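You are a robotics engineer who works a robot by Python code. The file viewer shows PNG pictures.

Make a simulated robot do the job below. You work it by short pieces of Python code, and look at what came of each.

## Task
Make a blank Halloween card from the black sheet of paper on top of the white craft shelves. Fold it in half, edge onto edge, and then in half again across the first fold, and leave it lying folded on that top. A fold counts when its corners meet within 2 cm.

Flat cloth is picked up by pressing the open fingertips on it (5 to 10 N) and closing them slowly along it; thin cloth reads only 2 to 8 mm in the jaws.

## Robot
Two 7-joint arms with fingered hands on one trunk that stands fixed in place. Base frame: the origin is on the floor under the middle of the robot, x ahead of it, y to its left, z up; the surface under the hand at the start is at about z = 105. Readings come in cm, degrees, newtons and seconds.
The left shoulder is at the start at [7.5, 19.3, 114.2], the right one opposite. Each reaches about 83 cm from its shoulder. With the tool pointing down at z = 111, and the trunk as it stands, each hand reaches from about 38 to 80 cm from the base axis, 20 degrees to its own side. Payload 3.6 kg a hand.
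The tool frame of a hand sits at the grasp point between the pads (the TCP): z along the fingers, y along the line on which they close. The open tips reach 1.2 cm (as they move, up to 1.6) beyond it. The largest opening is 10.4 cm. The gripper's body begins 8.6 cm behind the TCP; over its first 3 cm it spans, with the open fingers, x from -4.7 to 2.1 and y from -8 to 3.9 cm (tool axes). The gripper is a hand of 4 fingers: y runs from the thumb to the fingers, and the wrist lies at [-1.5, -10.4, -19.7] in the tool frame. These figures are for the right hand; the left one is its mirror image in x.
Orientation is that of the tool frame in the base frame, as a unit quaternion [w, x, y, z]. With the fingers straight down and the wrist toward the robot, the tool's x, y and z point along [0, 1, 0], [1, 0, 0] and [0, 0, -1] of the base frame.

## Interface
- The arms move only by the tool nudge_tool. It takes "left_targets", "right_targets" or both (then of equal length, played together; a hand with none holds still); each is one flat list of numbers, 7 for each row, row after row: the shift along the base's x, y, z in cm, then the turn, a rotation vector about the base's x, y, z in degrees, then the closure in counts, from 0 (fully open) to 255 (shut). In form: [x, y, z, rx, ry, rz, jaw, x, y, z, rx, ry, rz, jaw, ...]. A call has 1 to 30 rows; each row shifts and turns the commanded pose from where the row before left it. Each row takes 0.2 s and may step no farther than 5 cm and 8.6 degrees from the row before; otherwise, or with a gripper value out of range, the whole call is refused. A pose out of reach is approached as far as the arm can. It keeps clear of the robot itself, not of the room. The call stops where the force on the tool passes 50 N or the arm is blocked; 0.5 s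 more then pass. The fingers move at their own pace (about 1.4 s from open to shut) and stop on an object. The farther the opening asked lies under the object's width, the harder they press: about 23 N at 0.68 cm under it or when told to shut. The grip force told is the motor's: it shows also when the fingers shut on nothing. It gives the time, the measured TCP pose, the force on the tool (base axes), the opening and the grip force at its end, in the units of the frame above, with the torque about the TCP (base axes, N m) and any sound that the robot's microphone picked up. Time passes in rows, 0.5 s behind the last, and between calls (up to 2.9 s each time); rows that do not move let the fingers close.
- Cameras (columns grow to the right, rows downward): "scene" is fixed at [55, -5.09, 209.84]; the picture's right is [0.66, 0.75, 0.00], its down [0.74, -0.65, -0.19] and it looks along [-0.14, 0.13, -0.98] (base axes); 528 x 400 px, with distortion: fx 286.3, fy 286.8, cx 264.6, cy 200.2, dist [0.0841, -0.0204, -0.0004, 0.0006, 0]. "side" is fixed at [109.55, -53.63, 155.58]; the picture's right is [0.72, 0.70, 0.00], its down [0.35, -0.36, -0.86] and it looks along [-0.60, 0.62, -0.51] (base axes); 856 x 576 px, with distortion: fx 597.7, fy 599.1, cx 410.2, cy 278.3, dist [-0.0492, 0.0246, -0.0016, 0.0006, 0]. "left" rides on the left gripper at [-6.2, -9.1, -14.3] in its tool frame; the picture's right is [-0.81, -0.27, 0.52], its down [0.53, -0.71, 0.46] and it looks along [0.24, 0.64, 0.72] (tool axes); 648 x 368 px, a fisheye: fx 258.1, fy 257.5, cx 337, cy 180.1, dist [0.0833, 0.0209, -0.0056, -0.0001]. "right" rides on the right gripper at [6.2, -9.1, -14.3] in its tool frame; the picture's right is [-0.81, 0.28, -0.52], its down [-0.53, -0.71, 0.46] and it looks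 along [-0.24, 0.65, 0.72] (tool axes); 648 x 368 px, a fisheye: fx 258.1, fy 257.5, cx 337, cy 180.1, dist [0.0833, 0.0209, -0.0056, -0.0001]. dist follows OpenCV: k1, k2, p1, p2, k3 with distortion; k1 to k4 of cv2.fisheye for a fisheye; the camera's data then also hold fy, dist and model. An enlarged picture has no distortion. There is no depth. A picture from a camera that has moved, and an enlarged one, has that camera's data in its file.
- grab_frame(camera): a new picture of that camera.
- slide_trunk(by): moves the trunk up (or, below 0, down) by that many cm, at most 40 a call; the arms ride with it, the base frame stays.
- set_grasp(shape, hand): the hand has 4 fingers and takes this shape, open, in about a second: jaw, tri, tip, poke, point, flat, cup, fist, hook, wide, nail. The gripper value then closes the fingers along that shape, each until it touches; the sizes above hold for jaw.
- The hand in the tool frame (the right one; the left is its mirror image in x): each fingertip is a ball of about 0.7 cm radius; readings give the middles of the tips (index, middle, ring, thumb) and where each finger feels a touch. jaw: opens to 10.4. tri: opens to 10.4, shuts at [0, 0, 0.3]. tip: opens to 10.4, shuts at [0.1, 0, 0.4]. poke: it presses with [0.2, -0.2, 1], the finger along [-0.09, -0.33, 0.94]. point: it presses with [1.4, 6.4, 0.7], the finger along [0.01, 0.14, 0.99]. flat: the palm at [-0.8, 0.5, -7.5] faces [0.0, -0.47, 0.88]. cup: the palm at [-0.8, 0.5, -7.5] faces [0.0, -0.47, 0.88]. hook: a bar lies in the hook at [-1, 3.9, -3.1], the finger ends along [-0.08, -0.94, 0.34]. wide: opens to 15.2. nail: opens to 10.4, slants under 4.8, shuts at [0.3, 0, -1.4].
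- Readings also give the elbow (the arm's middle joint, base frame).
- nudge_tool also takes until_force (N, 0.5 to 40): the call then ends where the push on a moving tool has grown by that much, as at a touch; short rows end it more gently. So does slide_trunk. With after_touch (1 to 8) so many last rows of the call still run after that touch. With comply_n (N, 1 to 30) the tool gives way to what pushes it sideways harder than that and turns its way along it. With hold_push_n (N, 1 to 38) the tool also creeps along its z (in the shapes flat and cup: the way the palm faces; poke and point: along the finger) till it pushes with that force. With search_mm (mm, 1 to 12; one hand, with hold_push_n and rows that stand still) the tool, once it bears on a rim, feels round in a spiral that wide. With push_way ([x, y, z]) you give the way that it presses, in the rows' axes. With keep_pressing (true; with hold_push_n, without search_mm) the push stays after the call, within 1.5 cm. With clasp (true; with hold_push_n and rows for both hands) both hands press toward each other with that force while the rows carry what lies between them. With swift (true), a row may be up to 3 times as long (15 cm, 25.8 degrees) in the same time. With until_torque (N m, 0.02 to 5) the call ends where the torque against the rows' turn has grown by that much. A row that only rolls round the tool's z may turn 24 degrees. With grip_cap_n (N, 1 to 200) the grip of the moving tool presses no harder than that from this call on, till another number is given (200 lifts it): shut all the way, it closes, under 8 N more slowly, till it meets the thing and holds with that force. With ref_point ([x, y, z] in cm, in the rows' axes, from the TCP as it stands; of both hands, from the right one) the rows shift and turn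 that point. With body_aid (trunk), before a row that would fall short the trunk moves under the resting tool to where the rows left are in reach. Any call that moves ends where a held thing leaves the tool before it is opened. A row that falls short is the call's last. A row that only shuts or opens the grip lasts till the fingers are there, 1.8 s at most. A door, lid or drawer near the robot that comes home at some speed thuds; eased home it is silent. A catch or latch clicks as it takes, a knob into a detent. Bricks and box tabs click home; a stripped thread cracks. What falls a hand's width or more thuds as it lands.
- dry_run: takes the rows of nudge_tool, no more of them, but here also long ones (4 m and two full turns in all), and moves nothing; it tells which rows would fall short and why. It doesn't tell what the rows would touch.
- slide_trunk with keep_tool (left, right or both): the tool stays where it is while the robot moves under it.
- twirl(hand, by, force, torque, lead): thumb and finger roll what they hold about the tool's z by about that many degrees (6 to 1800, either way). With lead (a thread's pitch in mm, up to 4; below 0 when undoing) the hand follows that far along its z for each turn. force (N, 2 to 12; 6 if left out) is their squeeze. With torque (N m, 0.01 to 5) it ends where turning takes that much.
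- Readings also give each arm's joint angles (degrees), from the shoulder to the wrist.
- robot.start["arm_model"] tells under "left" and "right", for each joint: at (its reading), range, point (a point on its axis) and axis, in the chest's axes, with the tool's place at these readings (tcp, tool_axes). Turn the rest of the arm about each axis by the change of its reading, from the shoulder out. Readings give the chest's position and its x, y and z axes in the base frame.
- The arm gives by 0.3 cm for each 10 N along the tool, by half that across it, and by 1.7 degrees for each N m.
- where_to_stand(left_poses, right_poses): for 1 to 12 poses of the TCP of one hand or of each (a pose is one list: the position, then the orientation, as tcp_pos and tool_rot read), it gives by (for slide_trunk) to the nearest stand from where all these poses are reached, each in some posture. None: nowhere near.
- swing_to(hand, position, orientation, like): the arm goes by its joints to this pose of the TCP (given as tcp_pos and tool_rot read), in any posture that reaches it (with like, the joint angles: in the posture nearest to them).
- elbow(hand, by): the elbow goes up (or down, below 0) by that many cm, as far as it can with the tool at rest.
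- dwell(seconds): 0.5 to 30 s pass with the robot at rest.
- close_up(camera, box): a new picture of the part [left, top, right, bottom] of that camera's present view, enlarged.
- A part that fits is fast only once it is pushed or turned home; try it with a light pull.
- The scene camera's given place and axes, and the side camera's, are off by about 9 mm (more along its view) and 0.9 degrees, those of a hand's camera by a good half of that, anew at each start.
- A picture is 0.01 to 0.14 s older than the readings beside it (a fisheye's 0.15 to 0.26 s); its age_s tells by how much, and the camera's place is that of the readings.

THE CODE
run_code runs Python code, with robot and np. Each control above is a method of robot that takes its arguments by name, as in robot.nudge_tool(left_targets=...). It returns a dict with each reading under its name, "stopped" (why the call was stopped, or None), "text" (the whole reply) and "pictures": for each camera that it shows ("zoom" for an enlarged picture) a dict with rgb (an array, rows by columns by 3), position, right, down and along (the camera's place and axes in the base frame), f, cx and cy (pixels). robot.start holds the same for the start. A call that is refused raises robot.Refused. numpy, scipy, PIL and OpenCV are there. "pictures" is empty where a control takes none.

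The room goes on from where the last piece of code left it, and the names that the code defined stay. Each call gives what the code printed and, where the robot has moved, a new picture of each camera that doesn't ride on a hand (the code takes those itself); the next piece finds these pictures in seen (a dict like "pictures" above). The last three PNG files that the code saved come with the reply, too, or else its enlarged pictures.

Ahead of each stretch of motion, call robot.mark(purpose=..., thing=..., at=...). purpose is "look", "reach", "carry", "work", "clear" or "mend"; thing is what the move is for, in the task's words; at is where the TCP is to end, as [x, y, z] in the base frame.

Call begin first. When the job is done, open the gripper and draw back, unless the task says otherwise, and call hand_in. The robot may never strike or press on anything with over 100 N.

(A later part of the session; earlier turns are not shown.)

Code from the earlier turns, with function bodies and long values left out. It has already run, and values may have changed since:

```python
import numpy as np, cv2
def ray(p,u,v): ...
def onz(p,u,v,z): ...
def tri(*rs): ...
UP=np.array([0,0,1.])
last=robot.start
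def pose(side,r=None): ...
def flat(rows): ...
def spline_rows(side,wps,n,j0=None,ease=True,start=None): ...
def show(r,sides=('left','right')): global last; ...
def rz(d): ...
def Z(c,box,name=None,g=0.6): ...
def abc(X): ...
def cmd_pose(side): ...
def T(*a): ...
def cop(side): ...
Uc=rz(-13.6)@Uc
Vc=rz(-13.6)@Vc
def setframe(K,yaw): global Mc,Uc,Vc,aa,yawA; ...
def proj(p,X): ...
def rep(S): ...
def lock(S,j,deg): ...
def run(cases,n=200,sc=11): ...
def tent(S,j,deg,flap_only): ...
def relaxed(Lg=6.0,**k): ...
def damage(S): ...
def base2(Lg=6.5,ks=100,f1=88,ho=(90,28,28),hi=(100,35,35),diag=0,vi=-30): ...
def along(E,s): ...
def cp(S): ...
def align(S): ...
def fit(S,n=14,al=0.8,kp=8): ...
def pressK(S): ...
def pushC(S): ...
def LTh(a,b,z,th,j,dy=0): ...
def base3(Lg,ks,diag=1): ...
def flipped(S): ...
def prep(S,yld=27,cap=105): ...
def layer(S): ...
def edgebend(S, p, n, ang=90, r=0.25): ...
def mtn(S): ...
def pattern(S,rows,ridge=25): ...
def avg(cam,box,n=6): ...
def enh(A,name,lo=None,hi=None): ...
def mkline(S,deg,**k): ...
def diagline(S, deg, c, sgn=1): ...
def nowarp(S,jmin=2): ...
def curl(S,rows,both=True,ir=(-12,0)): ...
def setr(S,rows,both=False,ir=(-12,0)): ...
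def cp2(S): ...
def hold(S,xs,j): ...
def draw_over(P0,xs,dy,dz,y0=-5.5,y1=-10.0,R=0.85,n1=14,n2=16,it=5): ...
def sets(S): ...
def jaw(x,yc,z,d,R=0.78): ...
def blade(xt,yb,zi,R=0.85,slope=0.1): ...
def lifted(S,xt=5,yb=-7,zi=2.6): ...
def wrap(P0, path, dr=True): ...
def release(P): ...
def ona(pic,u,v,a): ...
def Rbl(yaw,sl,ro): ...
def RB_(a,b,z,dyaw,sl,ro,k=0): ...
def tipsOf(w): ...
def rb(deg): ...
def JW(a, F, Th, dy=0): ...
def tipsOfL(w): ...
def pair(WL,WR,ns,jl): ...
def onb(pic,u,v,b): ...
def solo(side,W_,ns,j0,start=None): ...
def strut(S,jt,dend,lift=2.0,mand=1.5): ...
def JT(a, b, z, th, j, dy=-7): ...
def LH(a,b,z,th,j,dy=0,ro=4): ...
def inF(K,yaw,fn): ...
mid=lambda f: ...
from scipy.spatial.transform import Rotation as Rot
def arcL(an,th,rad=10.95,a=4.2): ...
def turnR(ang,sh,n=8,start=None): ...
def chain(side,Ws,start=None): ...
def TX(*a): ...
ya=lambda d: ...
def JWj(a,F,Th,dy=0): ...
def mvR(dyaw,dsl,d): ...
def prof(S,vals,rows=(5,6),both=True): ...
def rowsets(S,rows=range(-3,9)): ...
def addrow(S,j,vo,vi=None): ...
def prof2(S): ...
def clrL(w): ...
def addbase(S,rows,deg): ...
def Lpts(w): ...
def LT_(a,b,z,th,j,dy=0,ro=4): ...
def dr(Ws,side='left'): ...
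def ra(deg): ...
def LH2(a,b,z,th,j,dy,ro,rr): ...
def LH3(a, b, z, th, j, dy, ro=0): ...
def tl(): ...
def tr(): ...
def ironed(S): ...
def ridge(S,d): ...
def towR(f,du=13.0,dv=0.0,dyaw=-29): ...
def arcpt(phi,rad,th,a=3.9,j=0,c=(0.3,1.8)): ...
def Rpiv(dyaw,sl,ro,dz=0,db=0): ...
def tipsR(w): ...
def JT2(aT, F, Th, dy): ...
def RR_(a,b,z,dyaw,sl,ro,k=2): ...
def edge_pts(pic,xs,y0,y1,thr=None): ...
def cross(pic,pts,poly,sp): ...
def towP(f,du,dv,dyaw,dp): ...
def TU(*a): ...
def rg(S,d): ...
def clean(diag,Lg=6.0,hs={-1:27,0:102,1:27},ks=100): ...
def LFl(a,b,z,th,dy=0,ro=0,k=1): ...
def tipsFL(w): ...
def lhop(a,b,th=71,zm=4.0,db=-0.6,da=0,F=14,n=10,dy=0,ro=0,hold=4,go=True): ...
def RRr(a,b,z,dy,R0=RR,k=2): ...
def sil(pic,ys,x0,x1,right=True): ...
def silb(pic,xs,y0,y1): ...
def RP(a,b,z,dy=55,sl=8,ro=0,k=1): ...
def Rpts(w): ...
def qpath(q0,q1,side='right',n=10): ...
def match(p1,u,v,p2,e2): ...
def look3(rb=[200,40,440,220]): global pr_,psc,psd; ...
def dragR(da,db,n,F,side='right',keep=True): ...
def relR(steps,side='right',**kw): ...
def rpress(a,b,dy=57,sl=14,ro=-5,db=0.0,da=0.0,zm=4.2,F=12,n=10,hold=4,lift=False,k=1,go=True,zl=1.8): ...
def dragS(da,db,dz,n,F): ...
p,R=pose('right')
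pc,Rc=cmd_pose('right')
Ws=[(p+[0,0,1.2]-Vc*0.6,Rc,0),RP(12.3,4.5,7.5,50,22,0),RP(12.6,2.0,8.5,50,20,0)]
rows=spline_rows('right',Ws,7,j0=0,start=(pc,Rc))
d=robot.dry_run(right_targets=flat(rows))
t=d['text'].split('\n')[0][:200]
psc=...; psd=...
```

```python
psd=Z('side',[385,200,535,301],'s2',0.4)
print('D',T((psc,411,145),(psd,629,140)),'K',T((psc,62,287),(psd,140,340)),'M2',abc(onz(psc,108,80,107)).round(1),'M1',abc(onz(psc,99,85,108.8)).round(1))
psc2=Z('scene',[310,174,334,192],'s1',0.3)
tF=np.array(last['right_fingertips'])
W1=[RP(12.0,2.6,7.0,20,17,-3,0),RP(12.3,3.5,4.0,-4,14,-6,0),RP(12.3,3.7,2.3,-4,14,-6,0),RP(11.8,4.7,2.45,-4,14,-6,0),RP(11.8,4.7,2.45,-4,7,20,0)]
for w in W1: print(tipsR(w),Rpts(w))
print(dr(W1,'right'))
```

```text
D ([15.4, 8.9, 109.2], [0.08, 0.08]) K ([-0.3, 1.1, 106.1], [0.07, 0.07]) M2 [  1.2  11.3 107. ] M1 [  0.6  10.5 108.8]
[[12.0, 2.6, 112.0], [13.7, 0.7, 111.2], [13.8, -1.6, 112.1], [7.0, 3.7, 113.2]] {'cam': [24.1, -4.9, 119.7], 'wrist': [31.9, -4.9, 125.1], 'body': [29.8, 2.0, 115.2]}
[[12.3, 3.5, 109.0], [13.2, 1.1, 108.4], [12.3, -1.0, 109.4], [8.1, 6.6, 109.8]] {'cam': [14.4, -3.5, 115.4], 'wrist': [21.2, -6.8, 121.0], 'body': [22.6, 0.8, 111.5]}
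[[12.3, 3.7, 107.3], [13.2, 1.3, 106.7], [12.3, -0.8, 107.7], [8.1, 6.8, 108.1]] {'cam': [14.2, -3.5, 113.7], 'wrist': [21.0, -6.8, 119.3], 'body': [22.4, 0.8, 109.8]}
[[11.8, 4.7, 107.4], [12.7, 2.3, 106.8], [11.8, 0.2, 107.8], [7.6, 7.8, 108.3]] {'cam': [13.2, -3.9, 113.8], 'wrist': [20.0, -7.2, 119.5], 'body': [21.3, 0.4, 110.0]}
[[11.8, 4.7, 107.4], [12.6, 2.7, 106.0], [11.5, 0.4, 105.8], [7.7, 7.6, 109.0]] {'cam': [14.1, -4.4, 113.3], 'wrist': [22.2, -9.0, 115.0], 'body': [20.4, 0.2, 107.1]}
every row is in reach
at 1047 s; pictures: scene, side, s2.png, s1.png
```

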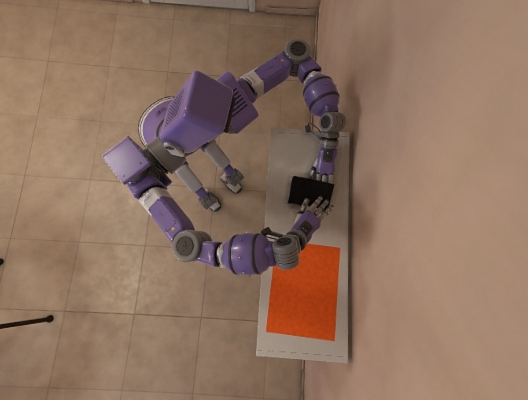

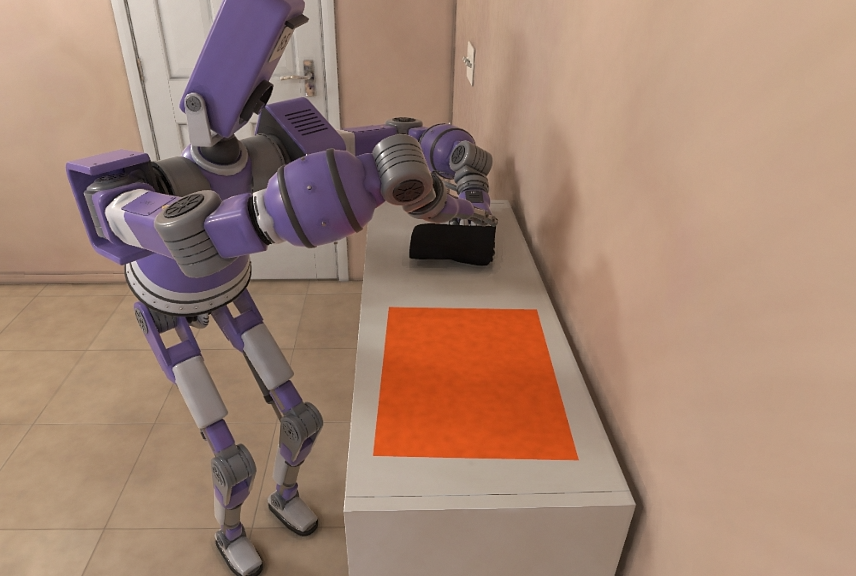

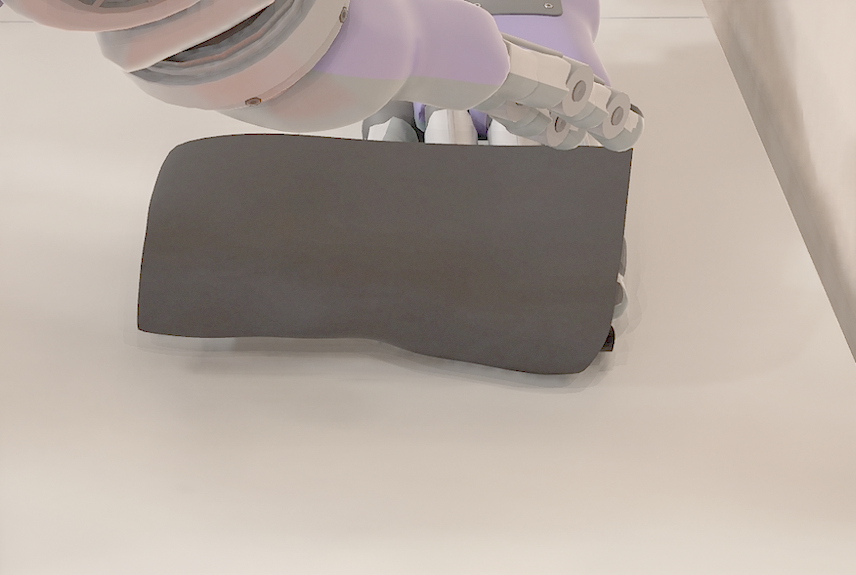

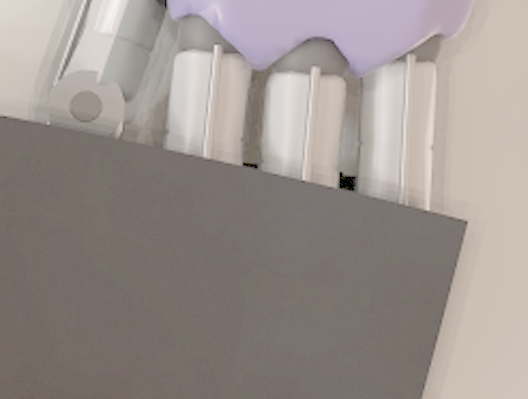

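```python
W1=[RP(12.0,2.8,6.5,22,17,-3,0),RP(12.3,3.3,4.2,5,13,-8,0),RP(12.3,3.7,2.45,5,13,-8,0)]
rows=spline_rows('right',W1,12,j0=0,start=pose('right'))
d=robot.dry_run(right_targets=flat(rows));t=d['text'].split('\n')[0][:200];print(t,tipsR(W1[-1]))
if t.startswith('every'):
    robot.mark(purpose='mend',thing='black sheet: hold the outer layer and press the fold',at=W1[-1][0].round(1).tolist())
    r=robot.nudge_tool(right_targets=flat(rows));print(r['right_contact_force'])
    r=robot.nudge_tool(right_targets=[0,0,0,0,0,0,0]*4,hold_push_n=9,push_way=[0,0,-1],keep_pressing=True);show(r);print(tl(),tr(),abc(cop('right')).round(1))
    psc=Z('scene',[280,165,350,218],'s1',0.5);psd=Z('side',[385,200,535,301],'s2',0.4)
```

```text
every row is in reach [[12.3, 3.7, 107.4], [13.6, 1.4, 106.9], [13.0, -0.8, 108.0], [7.6, 6.1, 108.1]]
[0.6, -0.9, 0.0]
t 1051.7 stopped None
left tcp uvz [13.14 16.18 99.7 ] F [-1.0, 2.1, 15.1] T [-1.0, -1.0, 0.05] gap 0.0 grip 0.1 q [-0.5, 83.0, 34.3, 116.4, 116.9, -42.5, -36.6] elbow [-29.66   6.22 111.02]
   tips [[21.02, 14.44, 105.63], [22.2, 16.71, 105.59], [21.33, 18.86, 105.8], [16.29, 11.82, 106.22]]
right tcp uvz [ 24.3    8.41 102.19] F [0.9, -2.1, 6.3] T [0.46, -0.16, -0.03] gap 0.02 grip 0.0 q [136.3, 14.9, -99.2, 109.0, 53.7, -50.8, 60.3] elbow [ 42.23 -29.16 122.35]
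   tips [[22.11, 17.05, 107.2], [24.26, 18.1, 107.1], [26.5, 17.29, 107.59], [19.32, 12.23, 107.63]]
  | left_mean force: [-0.59, 1.33, 13.83]
  | left_still pressing with: 14
  | left_touch: [-, [1.27, 10.39, -2.4], -, -]
  | right_mean force: [-0.48, -1.26, 3.69]
  | right_still pressing with: 9
  | right_touch: [[1.41, 9.6, -2.16], -, -, -]
  | right joints allow a turn about the tool's z of: [120.0, -130.0]
  | chest position: [5.63, -0.03, 115.2]
[[9.9, 4.68, 105.63], [12.24, 3.65, 105.59], [14.33, 4.67, 105.8], [6.96, 9.23, 106.22]] [[12.58, 3.77, 107.2], [13.77, 1.7, 107.1], [13.11, -0.6, 107.59], [7.57, 6.23, 107.63]] [ 10.6   3.6 105. ]
at 1052 s; pictures: scene, side, s1.png, s2.png
```

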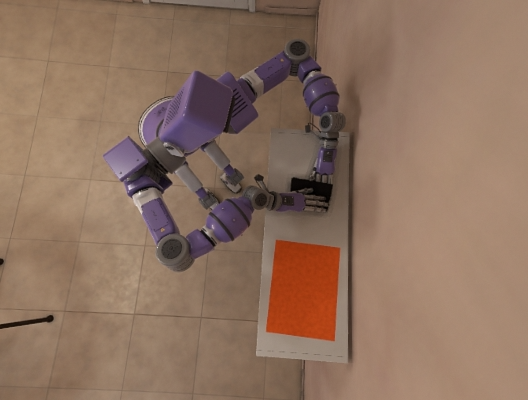

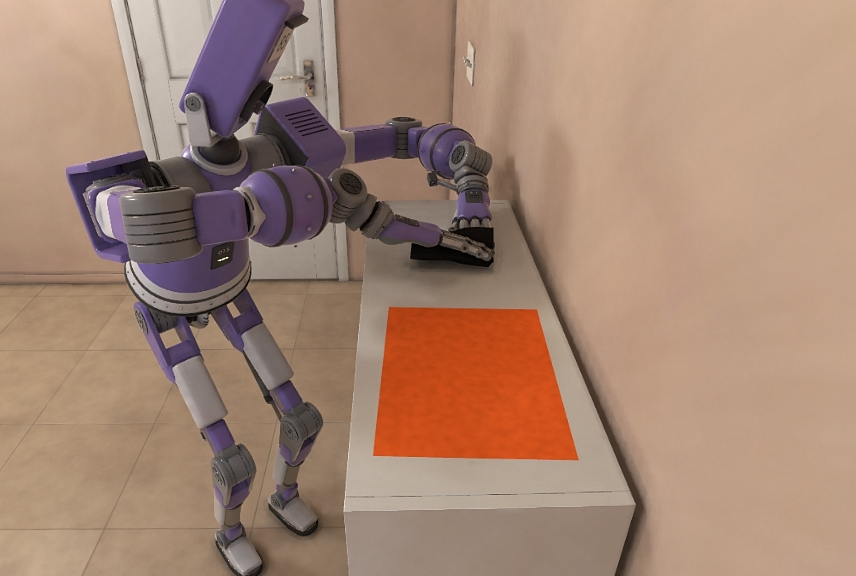

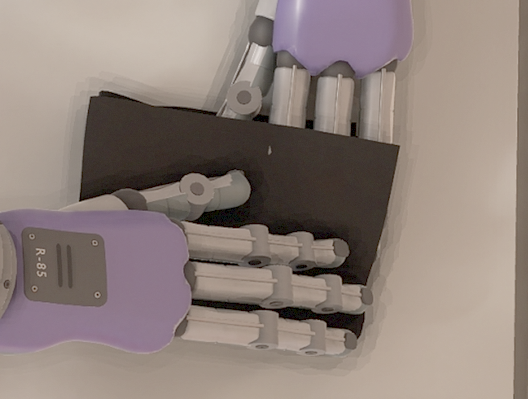

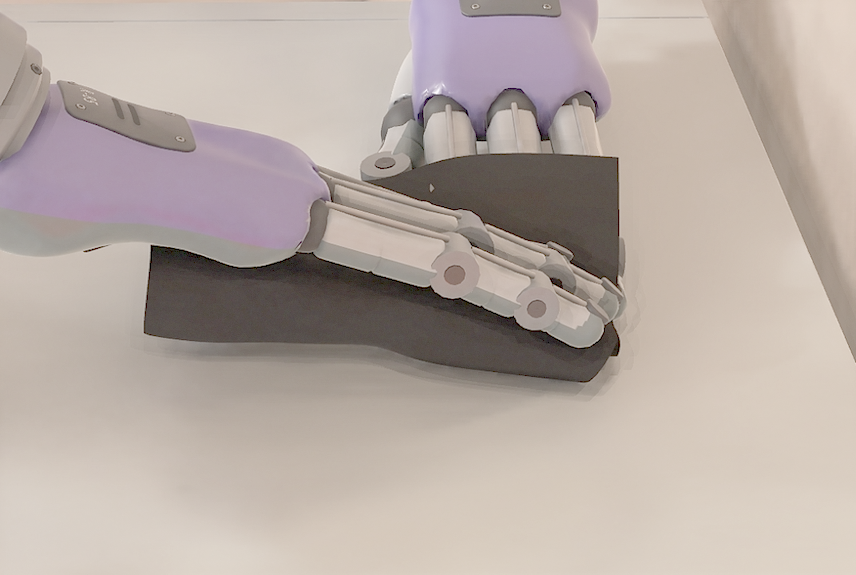

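```python
def rollR(k,steps,F):
    # steps: (da,db,dz,dyaw,dslope,droll) per row about fingertip k
    p,R=pose('right');tk=np.array(last['right_fingertips'][k]);X=p+R@tk;rows=[]
    for da,db,dz,dy,ds,dro in steps:
        f=R@np.array([0,0.88,0.47]);f/=np.linalg.norm(f);l=np.cross(UP,f);l/=np.linalg.norm(l)
        Q=rz(dy)@Rot.from_rotvec(l*np.radians(ds)).as_matrix()@Rot.from_rotvec(f*np.radians(dro)).as_matrix()
        X=X+Uc*da+Vc*db+UP*dz;R2=Q@R;p2=X-R2@tk
        rows+=list(p2-p)+list(np.degrees(Rot.from_matrix(Q).as_rotvec()))+[0];p,R=p2,R2
    print('end tips',abc(np.array(last['right_fingertips'])@R.T+p).round(1).tolist())
    r=robot.nudge_tool(right_targets=rows,hold_push_n=F,push_way=[0,0,-1],keep_pressing=True);show(r);print(tl(),tr(),abc(cop('right')).round(1));return r
robot.mark(purpose='mend',thing='black sheet: hold the outer layer and press the fold',at=pose('right')[0].round(1).tolist())
r=rollR(0,[(-0.05,0.25,0.03,0,0,1)]*3+[(0,0,0,0,-0.4,3)]*4,10)
psc=Z('scene',[280,165,350,218],'s1',0.5);psd=Z('side',[385,200,535,301],'s2',0.4)
```

```text
end tips [[12.4, 4.5, 107.3], [13.5, 2.5, 106.7], [12.7, 0.2, 106.5], [7.5, 7.0, 108.3]]
t 1053.6 stopped None
left tcp uvz [13.12 16.17 99.65] F [-2.3, 2.4, 12.1] T [-1.03, -1.01, 0.07] gap 0.0 grip 0.2 q [-0.5, 82.7, 34.3, 116.5, 116.9, -42.6, -36.7] elbow [-29.85   5.93 111.19]
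   tips [[20.86, 14.46, 105.65], [22.17, 16.69, 105.62], [21.31, 18.86, 105.75], [16.28, 11.94, 106.19]]
right tcp uvz [ 22.01   8.39 101.46] F [4.3, -5.1, 8.0] T [0.79, -0.22, -0.5] gap 0.02 grip 0.0 q [129.2, 17.3, -94.9, 110.0, 51.5, -48.0, 69.9] elbow [ 43.33 -30.1  118.64]
   tips [[21.78, 16.9, 107.11], [23.82, 17.79, 106.46], [26.13, 16.9, 106.32], [18.7, 12.25, 108.11]]
  | left_still pressing with: 14
  | left_touch: [-, [1.19, 10.41, -2.92], -, -]
  | right_still pressing with: 10
  | right_touch: [[1.38, 9.64, -2.15], -, -, -]
  | right joints allow a turn about the tool's z of: [140.0, -20.0]
  | chest position: [5.65, -0.05, 115.2]
[[9.9, 4.84, 105.65], [12.22, 3.69, 105.62], [14.32, 4.69, 105.75], [7.08, 9.24, 106.19]] [[12.4, 4.09, 107.11], [13.42, 2.11, 106.46], [12.7, -0.25, 106.32], [7.55, 6.84, 108.11]] [ 12.5   5.6 105. ]
at 1054 s; pictures: scene, side, s1.png, s2.png
```

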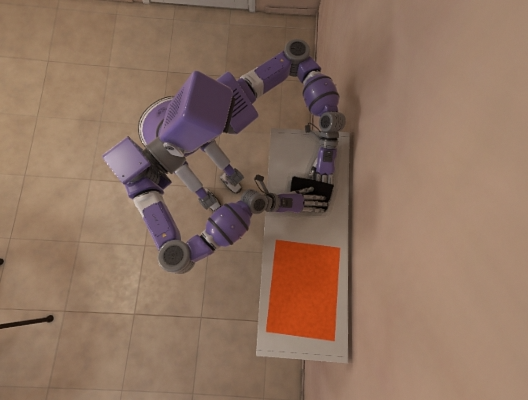

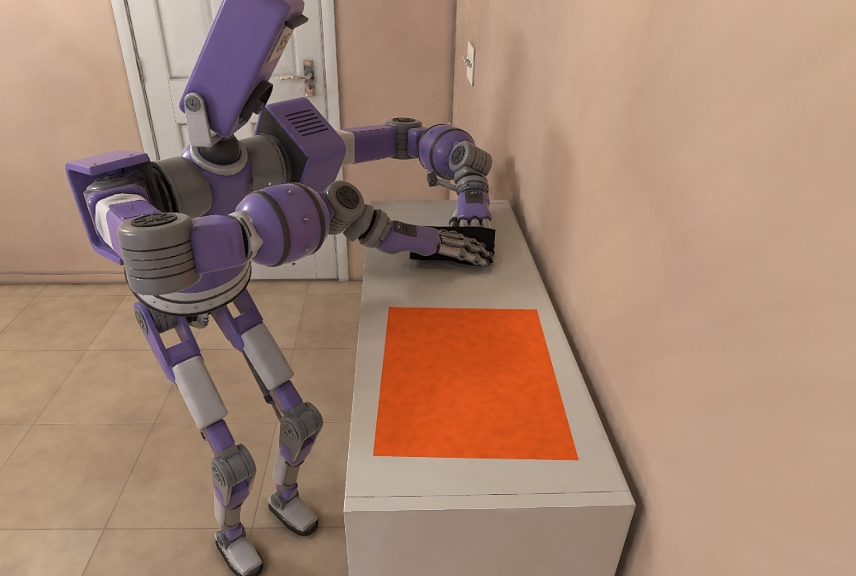

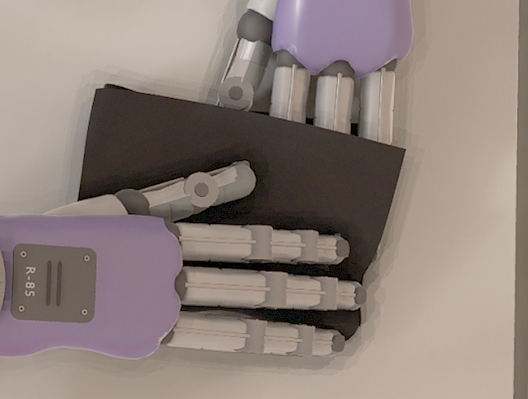

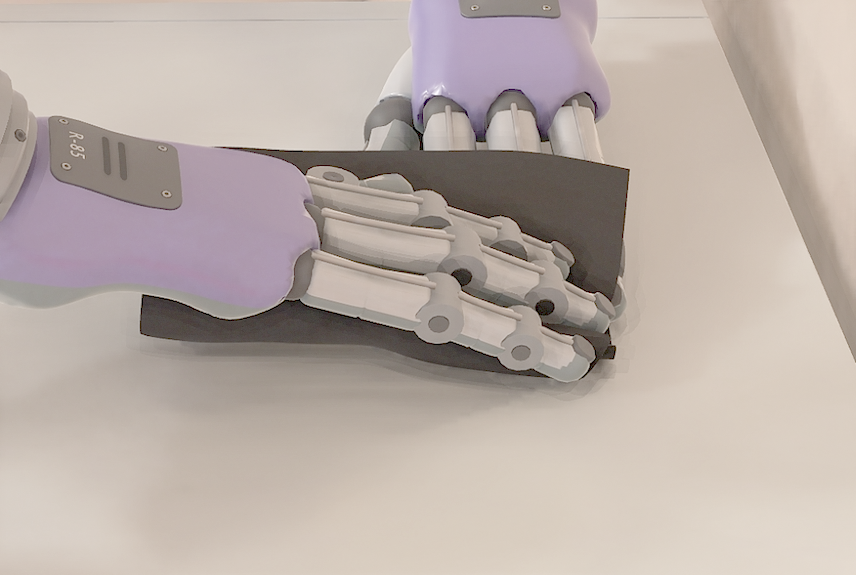

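```python
r=rollR(0,[(0,0.15,0,0,-0.5,2.5)]*3+[(0,0,0,0,0,0)]*4,18)
psc=Z('scene',[280,165,350,218],'s1',0.5);psd=Z('side',[440,230,510,277],'s2',0.35);psc3=Z('scene',[305,192,337,216],'s3',0.35)
```

```text
end tips [[12.4, 4.5, 107.1], [13.4, 2.6, 106.2], [12.6, 0.3, 105.8], [7.6, 7.2, 108.4]]
t 1055.7 stopped None
left tcp uvz [13.14 16.18 99.7 ] F [-4.2, 3.1, 12.0] T [-1.12, -1.18, 0.11] gap 9.59 grip 0.2 q [-0.5, 82.4, 34.3, 116.5, 116.9, -42.6, -36.9] elbow [-29.89   5.99 110.54]
   tips [[20.85, 14.46, 105.74], [22.22, 16.63, 105.62], [21.3, 18.86, 105.84], [16.26, 11.96, 106.27]]
right tcp uvz [ 21.05   8.8  101.13] F [8.4, -5.8, 17.8] T [1.13, -0.64, -0.8] gap 0.02 grip 0.1 q [123.4, 18.6, -92.2, 111.5, 44.8, -46.6, 76.8] elbow [ 44.19 -30.34 115.94]
   tips [[21.85, 16.91, 107.07], [23.83, 17.83, 106.35], [26.06, 16.89, 105.86], [19.4, 12.61, 108.24]]
  | left_mean force: [-3.61, 3.86, 13.29]
  | left_still pressing with: 14
  | left_touch: [-, [1.19, 10.42, -2.83], -, -]
  | right_mean force: [8.06, -6.75, 15.74]
  | right_still pressing with: 18
  | right_touch: [[1.18, 9.51, -2.26], -, -, -]
  | right joints allow a turn about the tool's z of: [140.0, -20.0]
  | chest position: [5.63, -0.06, 115.2]
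[[9.9, 4.86, 105.74], [12.16, 3.64, 105.62], [14.32, 4.7, 105.84], [7.09, 9.26, 106.27]] [[12.42, 4.03, 107.07], [13.47, 2.11, 106.35], [12.68, -0.18, 105.86], [7.96, 6.17, 108.24]] [ 11.7   4.2 105. ]
at 1056 s; pictures: scene, side, s1.png, s2.png, s3.png
```

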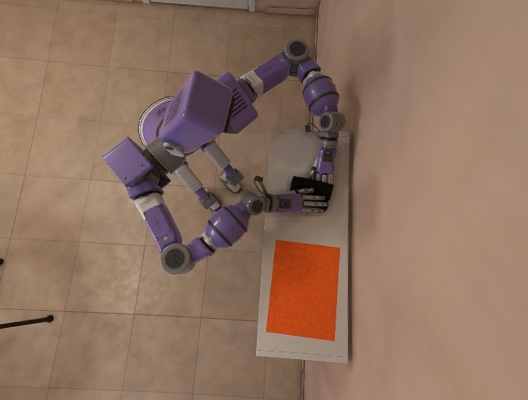

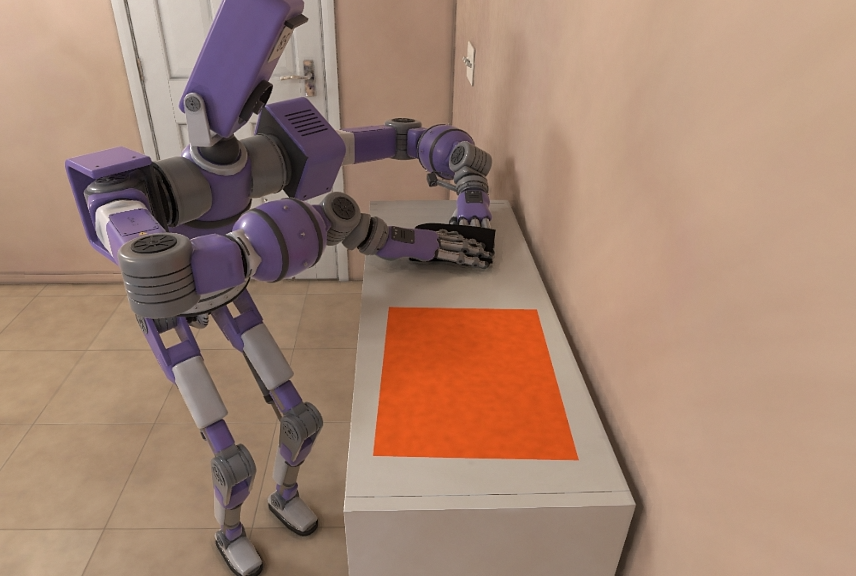

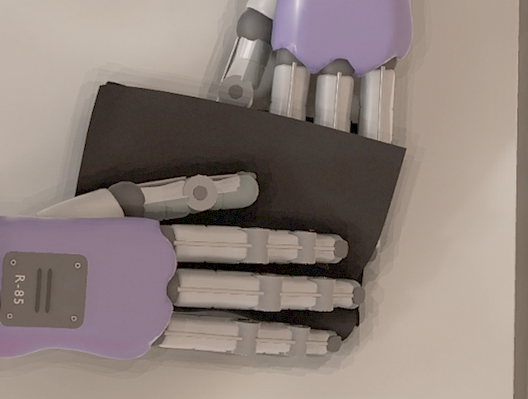

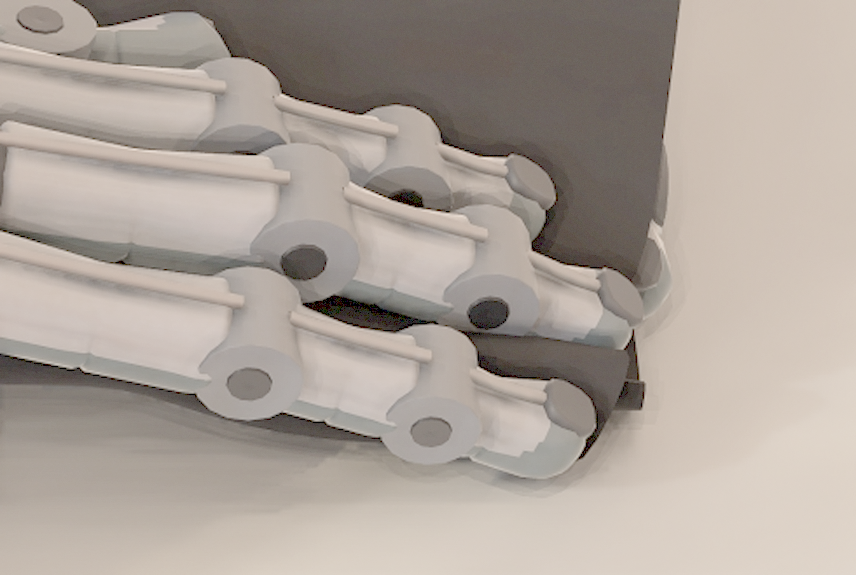

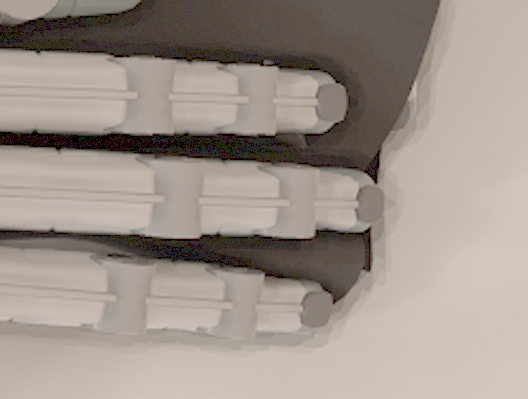

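```python
r=rollR(0,[(0,0.08,0,-2.5,-0.2,0)]*5+[(0,0,0,0,-0.4,1.0)]*3+[(0,0,0,0,0,0)]*3,20)
psc=Z('scene',[280,165,350,218],'s1',0.5);psd=Z('side',[385,200,535,301],'s2',0.4)
```

```text
end tips [[12.4, 4.4, 107.1], [13.1, 2.4, 106.3], [11.8, 0.3, 105.6], [8.5, 7.5, 108.2]]
t 1058.4 stopped None
left tcp uvz [13.11 16.2  99.74] F [-7.0, 7.0, 13.3] T [-1.35, -1.37, 0.11] gap 9.59 grip 0.1 q [-0.5, 81.6, 34.3, 116.7, 116.8, -42.5, -37.3] elbow [-29.88   5.89 110.5 ]
   tips [[20.78, 14.59, 105.83], [22.06, 16.63, 105.69], [21.21, 18.9, 105.96], [16.18, 11.98, 106.33]]
right tcp uvz [ 18.74   9.44 101.06] F [13.2, -8.6, 18.8] T [1.02, -0.69, -0.97] gap 0.02 grip 0.1 q [119.1, 12.1, -90.0, 115.1, 30.8, -64.2, 95.2] elbow [ 42.19 -27.61 113.99]
   tips [[21.42, 16.87, 107.22], [23.7, 17.48, 106.39], [25.59, 15.92, 105.86], [18.31, 13.16, 108.39]]
  | left_mean force: [-7.62, 7.87, 12.84]
  | left_still pressing with: 14
  | left_touch: [-, [1.11, 10.35, -2.89], -, -]
  | right_mean force: [12.92, -9.13, 20.22]
  | right_still pressing with: 20
  | right_touch: [[1.14, 9.29, -2.08], -, -, -]
  | right joints allow a turn about the tool's z of: [110.0, -150.0]
  | chest position: [5.64, -0.06, 115.2]
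[[10.03, 4.93, 105.83], [12.15, 3.79, 105.69], [14.36, 4.8, 105.96], [7.11, 9.34, 106.33]] [[12.34, 4.45, 107.22], [13.11, 2.21, 106.39], [11.68, 0.22, 105.86], [8.43, 7.3, 108.39]] [ 11.9   4.8 105. ]
at 1058 s; pictures: scene, side, s1.png, s2.png
```

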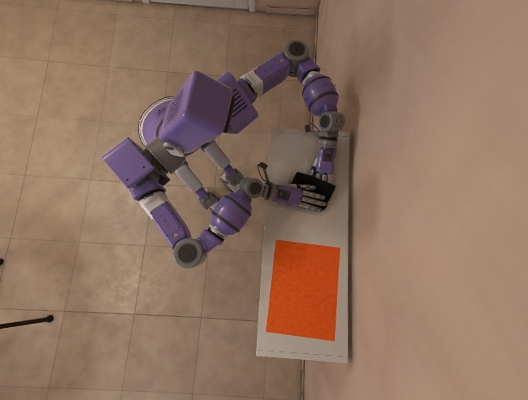

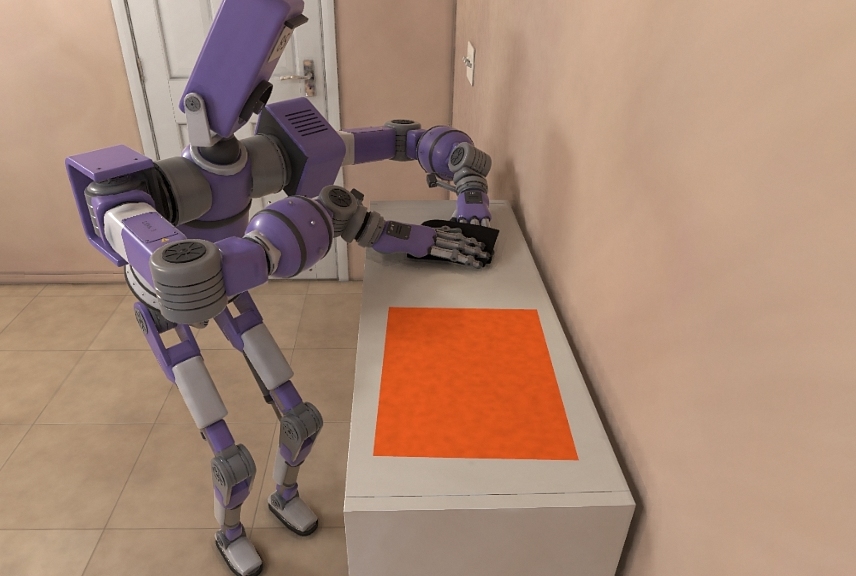

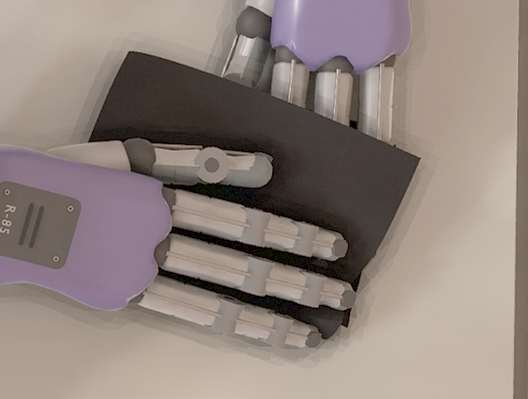

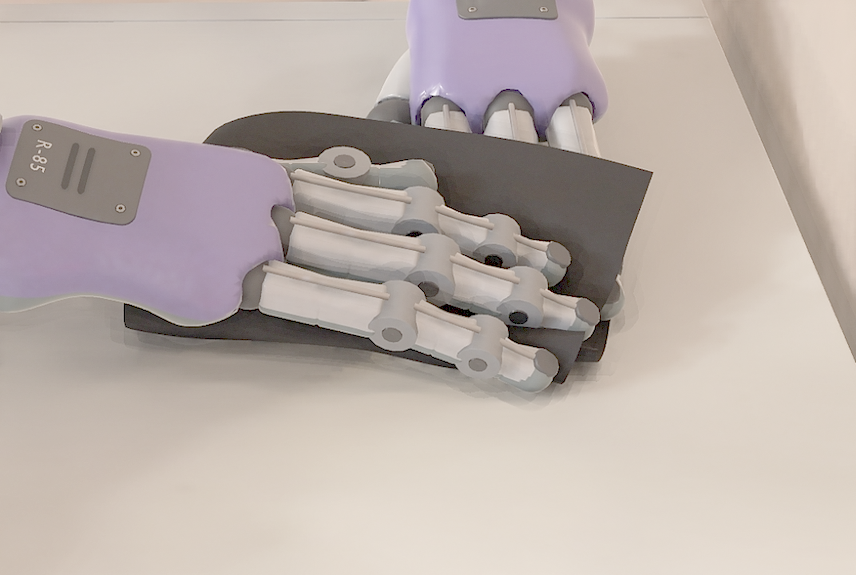

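```python
p,R=pose('right');pc,Rc=cmd_pose('right');print(pc-p)
Ws=[(p+[0,0,1.3],R,0),RP(12.0,1.0,6.0,5,13,5,1),RP(11.0,-2.0,8.5,25,17,0,1)]
rows=spline_rows('right',Ws,10,j0=0,start=(pc,Rc))
d=robot.dry_run(right_targets=flat(rows));t=d['text'].split('\n')[0][:200];print(t)
if t.startswith('every'):
    robot.mark(purpose='mend',thing='black sheet: hinge of the second fold',at=Ws[-1][0].round(1).tolist())
    r=robot.nudge_tool(right_targets=flat(rows));show(r);print(tl(),tr())
    psc=Z('scene',[280,165,350,218],'s1',0.5);psd=Z('side',[385,200,535,301],'s2',0.35);pr_=Z('right',[220,80,420,230],'r1',0.35)
```

```text
[-0.68  0.84 -1.79]
every row is in reach
t 1060.9 stopped None
left tcp uvz [13.28 16.22 99.81] F [-0.5, -1.2, 14.8] T [-0.86, -0.97, -0.18] gap 9.59 grip 0.0 q [0.7, 83.0, 32.6, 116.3, 117.2, -42.5, -37.4] elbow [-29.74   6.04 111.26]
   tips [[21.04, 14.35, 105.83], [22.38, 16.61, 105.72], [21.58, 18.74, 105.83], [16.39, 11.98, 106.3]]
right tcp uvz [ 30.6    5.06 110.36] F [-0.2, -0.1, -0.3] T [-0.04, -0.01, -0.04] gap 0.02 grip 0.1 q [132.0, 23.3, -80.7, 90.5, 101.3, -59.2, -0.5] elbow [ 44.74 -33.37 121.24]
   tips [[25.88, 13.1, 114.02], [27.68, 14.94, 113.57], [30.0, 14.99, 114.04], [24.96, 8.14, 115.74]]
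  | left_still pressing with: 14
  | right joints allow a turn about the tool's z of: [160.0, -80.0]
  | chest position: [5.64, -0.06, 115.27]
[[9.8, 4.66, 105.83], [12.15, 3.48, 105.72], [14.22, 4.41, 105.83], [7.12, 9.13, 106.3]] [[8.89, -0.26, 114.02], [10.84, -1.93, 113.57], [11.06, -4.24, 114.04], [3.88, 0.32, 115.74]]
at 1061 s; pictures: scene, side, s1.png, s2.png, r1.png
```

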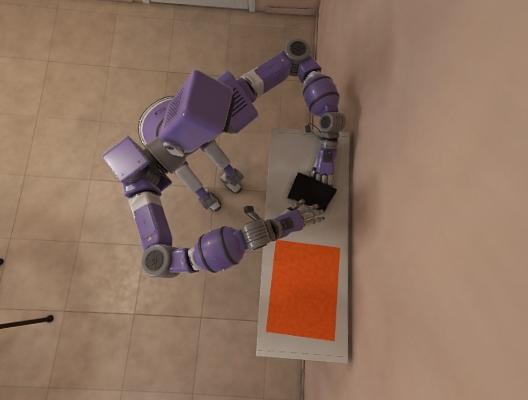

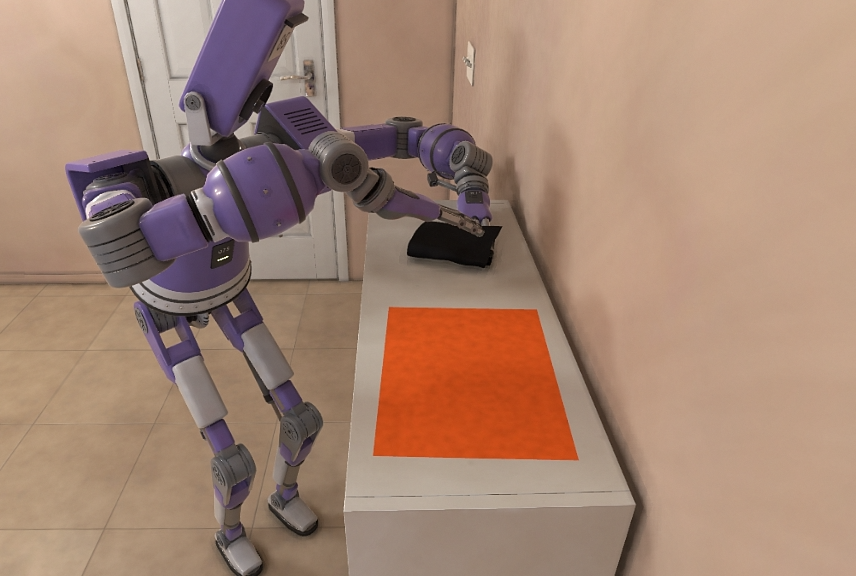

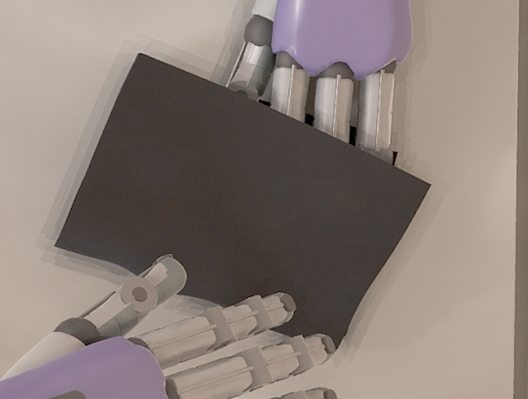

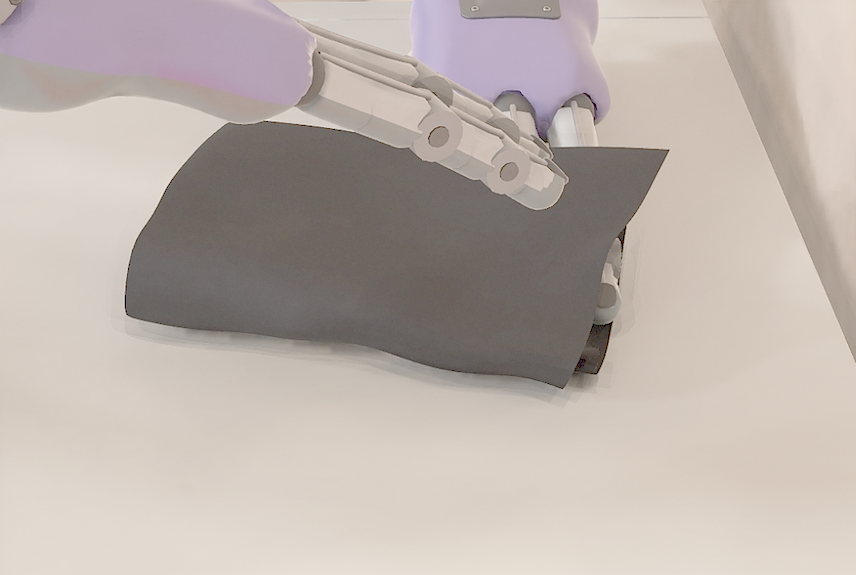

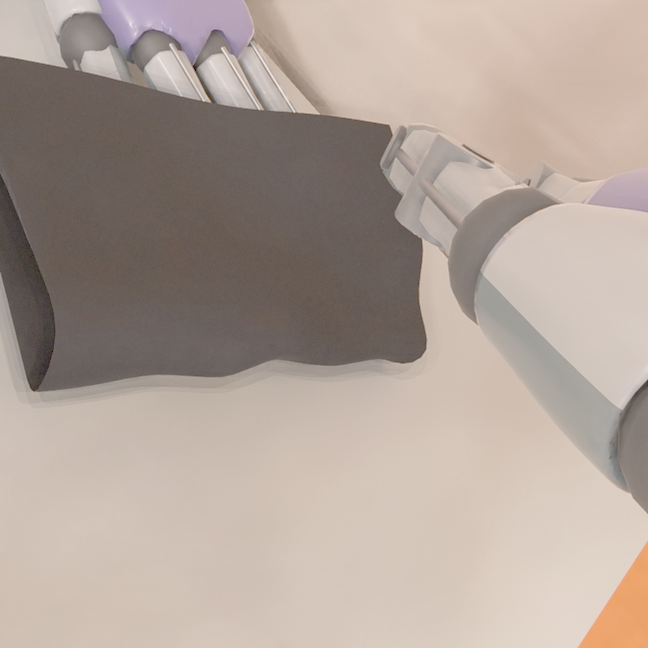

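```python
XK=tri(ray(psc,54,246),ray(psd,126,316))[0];XH=tri(ray(psc,335,352),ray(psd,565,388))[0]
print('K',abc(XK).round(1),'H',abc(XH).round(1))
XM=onz(psc,140,53,108.5);XB=onz(psc,397,153,105.8);print(abc(XM).round(1),abc(XB).round(1))
yw=np.degrees(np.arctan2(*(XB-onz(psc,142,53,107))[[1,0]]));print(yw,np.degrees(np.arctan2(*(XH-XK)[[1,0]])))
setframe(XK[:2],yw)
print('D',T((psc,431,185),(psd,669,150)),'B',abc(XB).round(1),'M',abc(XM).round(1),'H',abc(XH).round(1),tl())
e2=sil(psd,range(152,386,2),540,700);e1=sil(pr_,range(245,360,8),380,440)
for u,v in e1: print(match(pr_,u,v,psd,e2))
```

```text
K [ -0.8   3.1 105.9] H [ 12.8  -0.7 105.6]
[  2.5  12.4 108.5] [ 15.6   9.3 105.8]
28.06540458762193 27.58571616367057
D ([15.5, 8.1, 109.8], [0.04, 0.04]) B [ 14.1  10.3 105.8] M [  0.7   9.8 108.5] H [ 14.1  -0.1 105.6] [[9.78, 4.27, 105.83], [12.35, 3.76, 105.72], [14.11, 5.21, 105.83], [6.01, 7.88, 106.3]]
([14.9, 2.2, 109.3], 0.01)
([14.8, 2.5, 108.6], 0.01)
([14.9, 2.3, 108.3], 0.0)
([14.9, 2.1, 108.1], 0.0)
([14.9, 1.9, 107.9], 0.01)
([14.9, 1.7, 107.6], 0.01)
([15.0, 1.5, 107.4], 0.01)
([14.9, 1.2, 107.2], 0.0)
([14.9, 1.0, 107.1], 0.0)
([14.9, 0.7, 107.0], 0.0)
([14.9, 0.4, 106.9], 0.0)
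([14.9, 0.1, 106.7], 0.01)
([14.9, -0.2, 106.6], 0.01)
([14.8, -0.4, 106.4], 0.01)
([14.7, -0.6, 106.1], 0.0)
at 1061 s; pictures: none, as the robot has not moved
```

```python
psd2=Z('side',[468,236,512,272],'s2',0.28)
psc3=Z('scene',[312,180,344,204],'s3',0.3)
```

```text
at 1061 s; pictures: s2.png, s3.png
```

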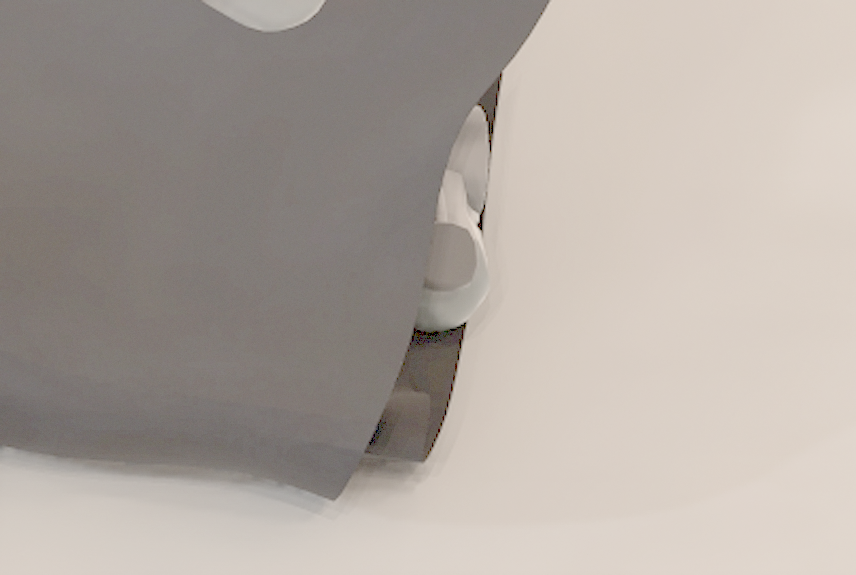

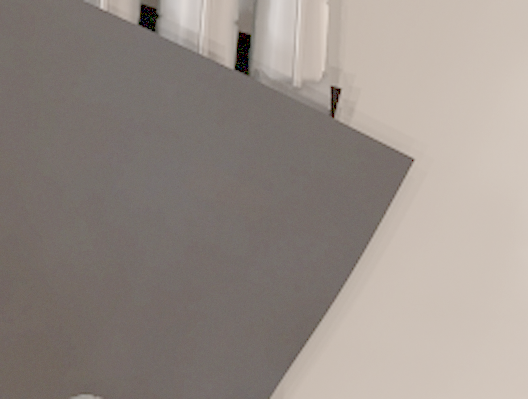

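```python
tF=np.array(last['right_fingertips'])
ok=rpress(4.4,1.2,dy=58,sl=16,ro=-5,db=-0.3,F=12,n=12,zm=5.0)
if ok:
    p,R=pose('left');pc,Rc=cmd_pose('left');fl=R@np.array([0,0.88,0.47]);fl[2]=0;fl/=np.linalg.norm(fl)
    Rl=Rot.from_rotvec(np.cross(UP,fl)*np.radians(14)).as_matrix()@Rc;tk=np.array(last['left_fingertips'][1]);X=p+R@tk
    Ws=[(p+[0,0,0.55]-fl*0.4,Rc,0),(p+[0,0,1.0]-fl*5,Rc,0),(p+[0,0,1.6]-fl*10.5,Rc,0),(X+[0,0,5.5]-fl*14-Rl@tk,Rl,0)]
    rows=solo('left',Ws,[2,3,3,5],0,start=(pc,Rc))
    d=robot.dry_run(left_targets=flat(rows));t=d['text'].split('\n')[0][:200];print(t,clrL(Ws[-1]))
    if t.startswith('every'):
        robot.mark(purpose='mend',thing='black sheet: let the card close',at=Ws[-1][0].round(1).tolist())
        r=robot.nudge_tool(left_targets=flat(rows));show(r);print(tl(),tr())
    psc=Z('scene',[280,165,350,218],'s1',0.5);psd=Z('side',[385,200,535,301],'s2',0.35);pl=Z('left',[220,40,420,190],'l1',0.35)
```

```text
every row is in reach [[1.8, 1.5, 106.1], [4.4, 1.2, 105.8], [5.8, -0.6, 106.4], [-2.8, -0.8, 107.2]]
None [-0.8, 0.7, 4.8]
t 1065.2 stopped None
left tcp uvz [13.23 16.18 99.76] F [-0.2, -0.2, 14.2] T [-0.84, -0.93, -0.07] gap 0.0 grip 0.0 q [0.8, 83.1, 32.9, 116.4, 116.8, -42.6, -36.7] elbow [-29.58   6.37 111.32]
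   tips [[21.04, 14.35, 105.63], [22.36, 16.68, 105.59], [21.55, 18.74, 105.74], [16.32, 11.79, 106.27]]
right tcp uvz [ 27.69   0.32 101.96] F [-0.1, 3.0, 9.0] T [0.64, -0.04, 0.02] gap 9.59 grip 0.0 q [117.4, 33.0, -78.7, 106.2, 100.9, -50.2, -19.1] elbow [ 46.87 -37.95 113.56]
   tips [[20.88, 6.08, 106.48], [21.92, 8.39, 106.53], [24.18, 9.07, 106.84], [21.47, 0.86, 107.54]]
  | left_mean force: [-1.01, 0.59, 14.16]
  | left_still pressing with: 14
  | right_mean force: [-0.16, 2.36, 8.63]
  | right_still pressing with: 12
  | right joints allow a turn about the tool's z of: [170.0, -160.0]
  | chest position: [5.53, 0.08, 115.28]
[[9.78, 4.28, 105.63], [12.41, 3.8, 105.59], [14.1, 5.24, 105.74], [5.81, 7.89, 106.27]] [[1.92, 1.7, 106.48], [4.44, 1.48, 106.53], [5.83, -0.44, 106.84], [-2.81, -0.57, 107.54]] [  2.9   0.4 105. ]
every row is in reach {'wrist': 19.4, 'body1': 21.6, 'body2': 21.6, 'pip': 20.4, 'body3': 22.4}
t 1069.3 stopped None
left tcp uvz [ -2.16  17.15 107.87] F [-0.6, 0.1, 0.2] T [-0.02, 0.03, -0.01] gap 9.61 grip 0.0 q [2.4, 74.7, 64.7, 110.0, 113.6, -92.2, -29.4] elbow [-31.03   4.15 108.83]
   tips [[7.07, 15.27, 111.38], [8.22, 17.54, 110.87], [7.52, 19.68, 111.24], [2.69, 12.83, 113.11]]
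right tcp uvz [ 27.85   0.35 101.25] F [-0.9, 0.9, 11.0] T [1.01, -0.09, 0.12] gap 9.59 grip 0.0 q [116.2, 33.5, -78.8, 106.7, 100.2, -49.1, -19.9] elbow [ 47.26 -37.87 112.49]
   tips [[21.04, 6.02, 105.87], [21.97, 8.4, 105.93], [24.33, 9.02, 106.25], [21.65, 0.79, 106.86]]
  | right_still pressing with: 12
  | left joints allow a turn about the tool's z of: [140.0, -100.0]
  | chest position: [5.59, -0.09, 115.18]
[[6.05, 17.77, 111.38], [8.57, 17.43, 110.87], [10.36, 18.79, 111.24], [2.3, 21.1, 113.11]] [[1.92, 1.53, 105.87], [4.47, 1.44, 105.93], [5.83, -0.59, 106.25], [-2.82, -0.77, 106.86]]
at 1069 s; pictures: scene, side, s1.png, s2.png, l1.png
```

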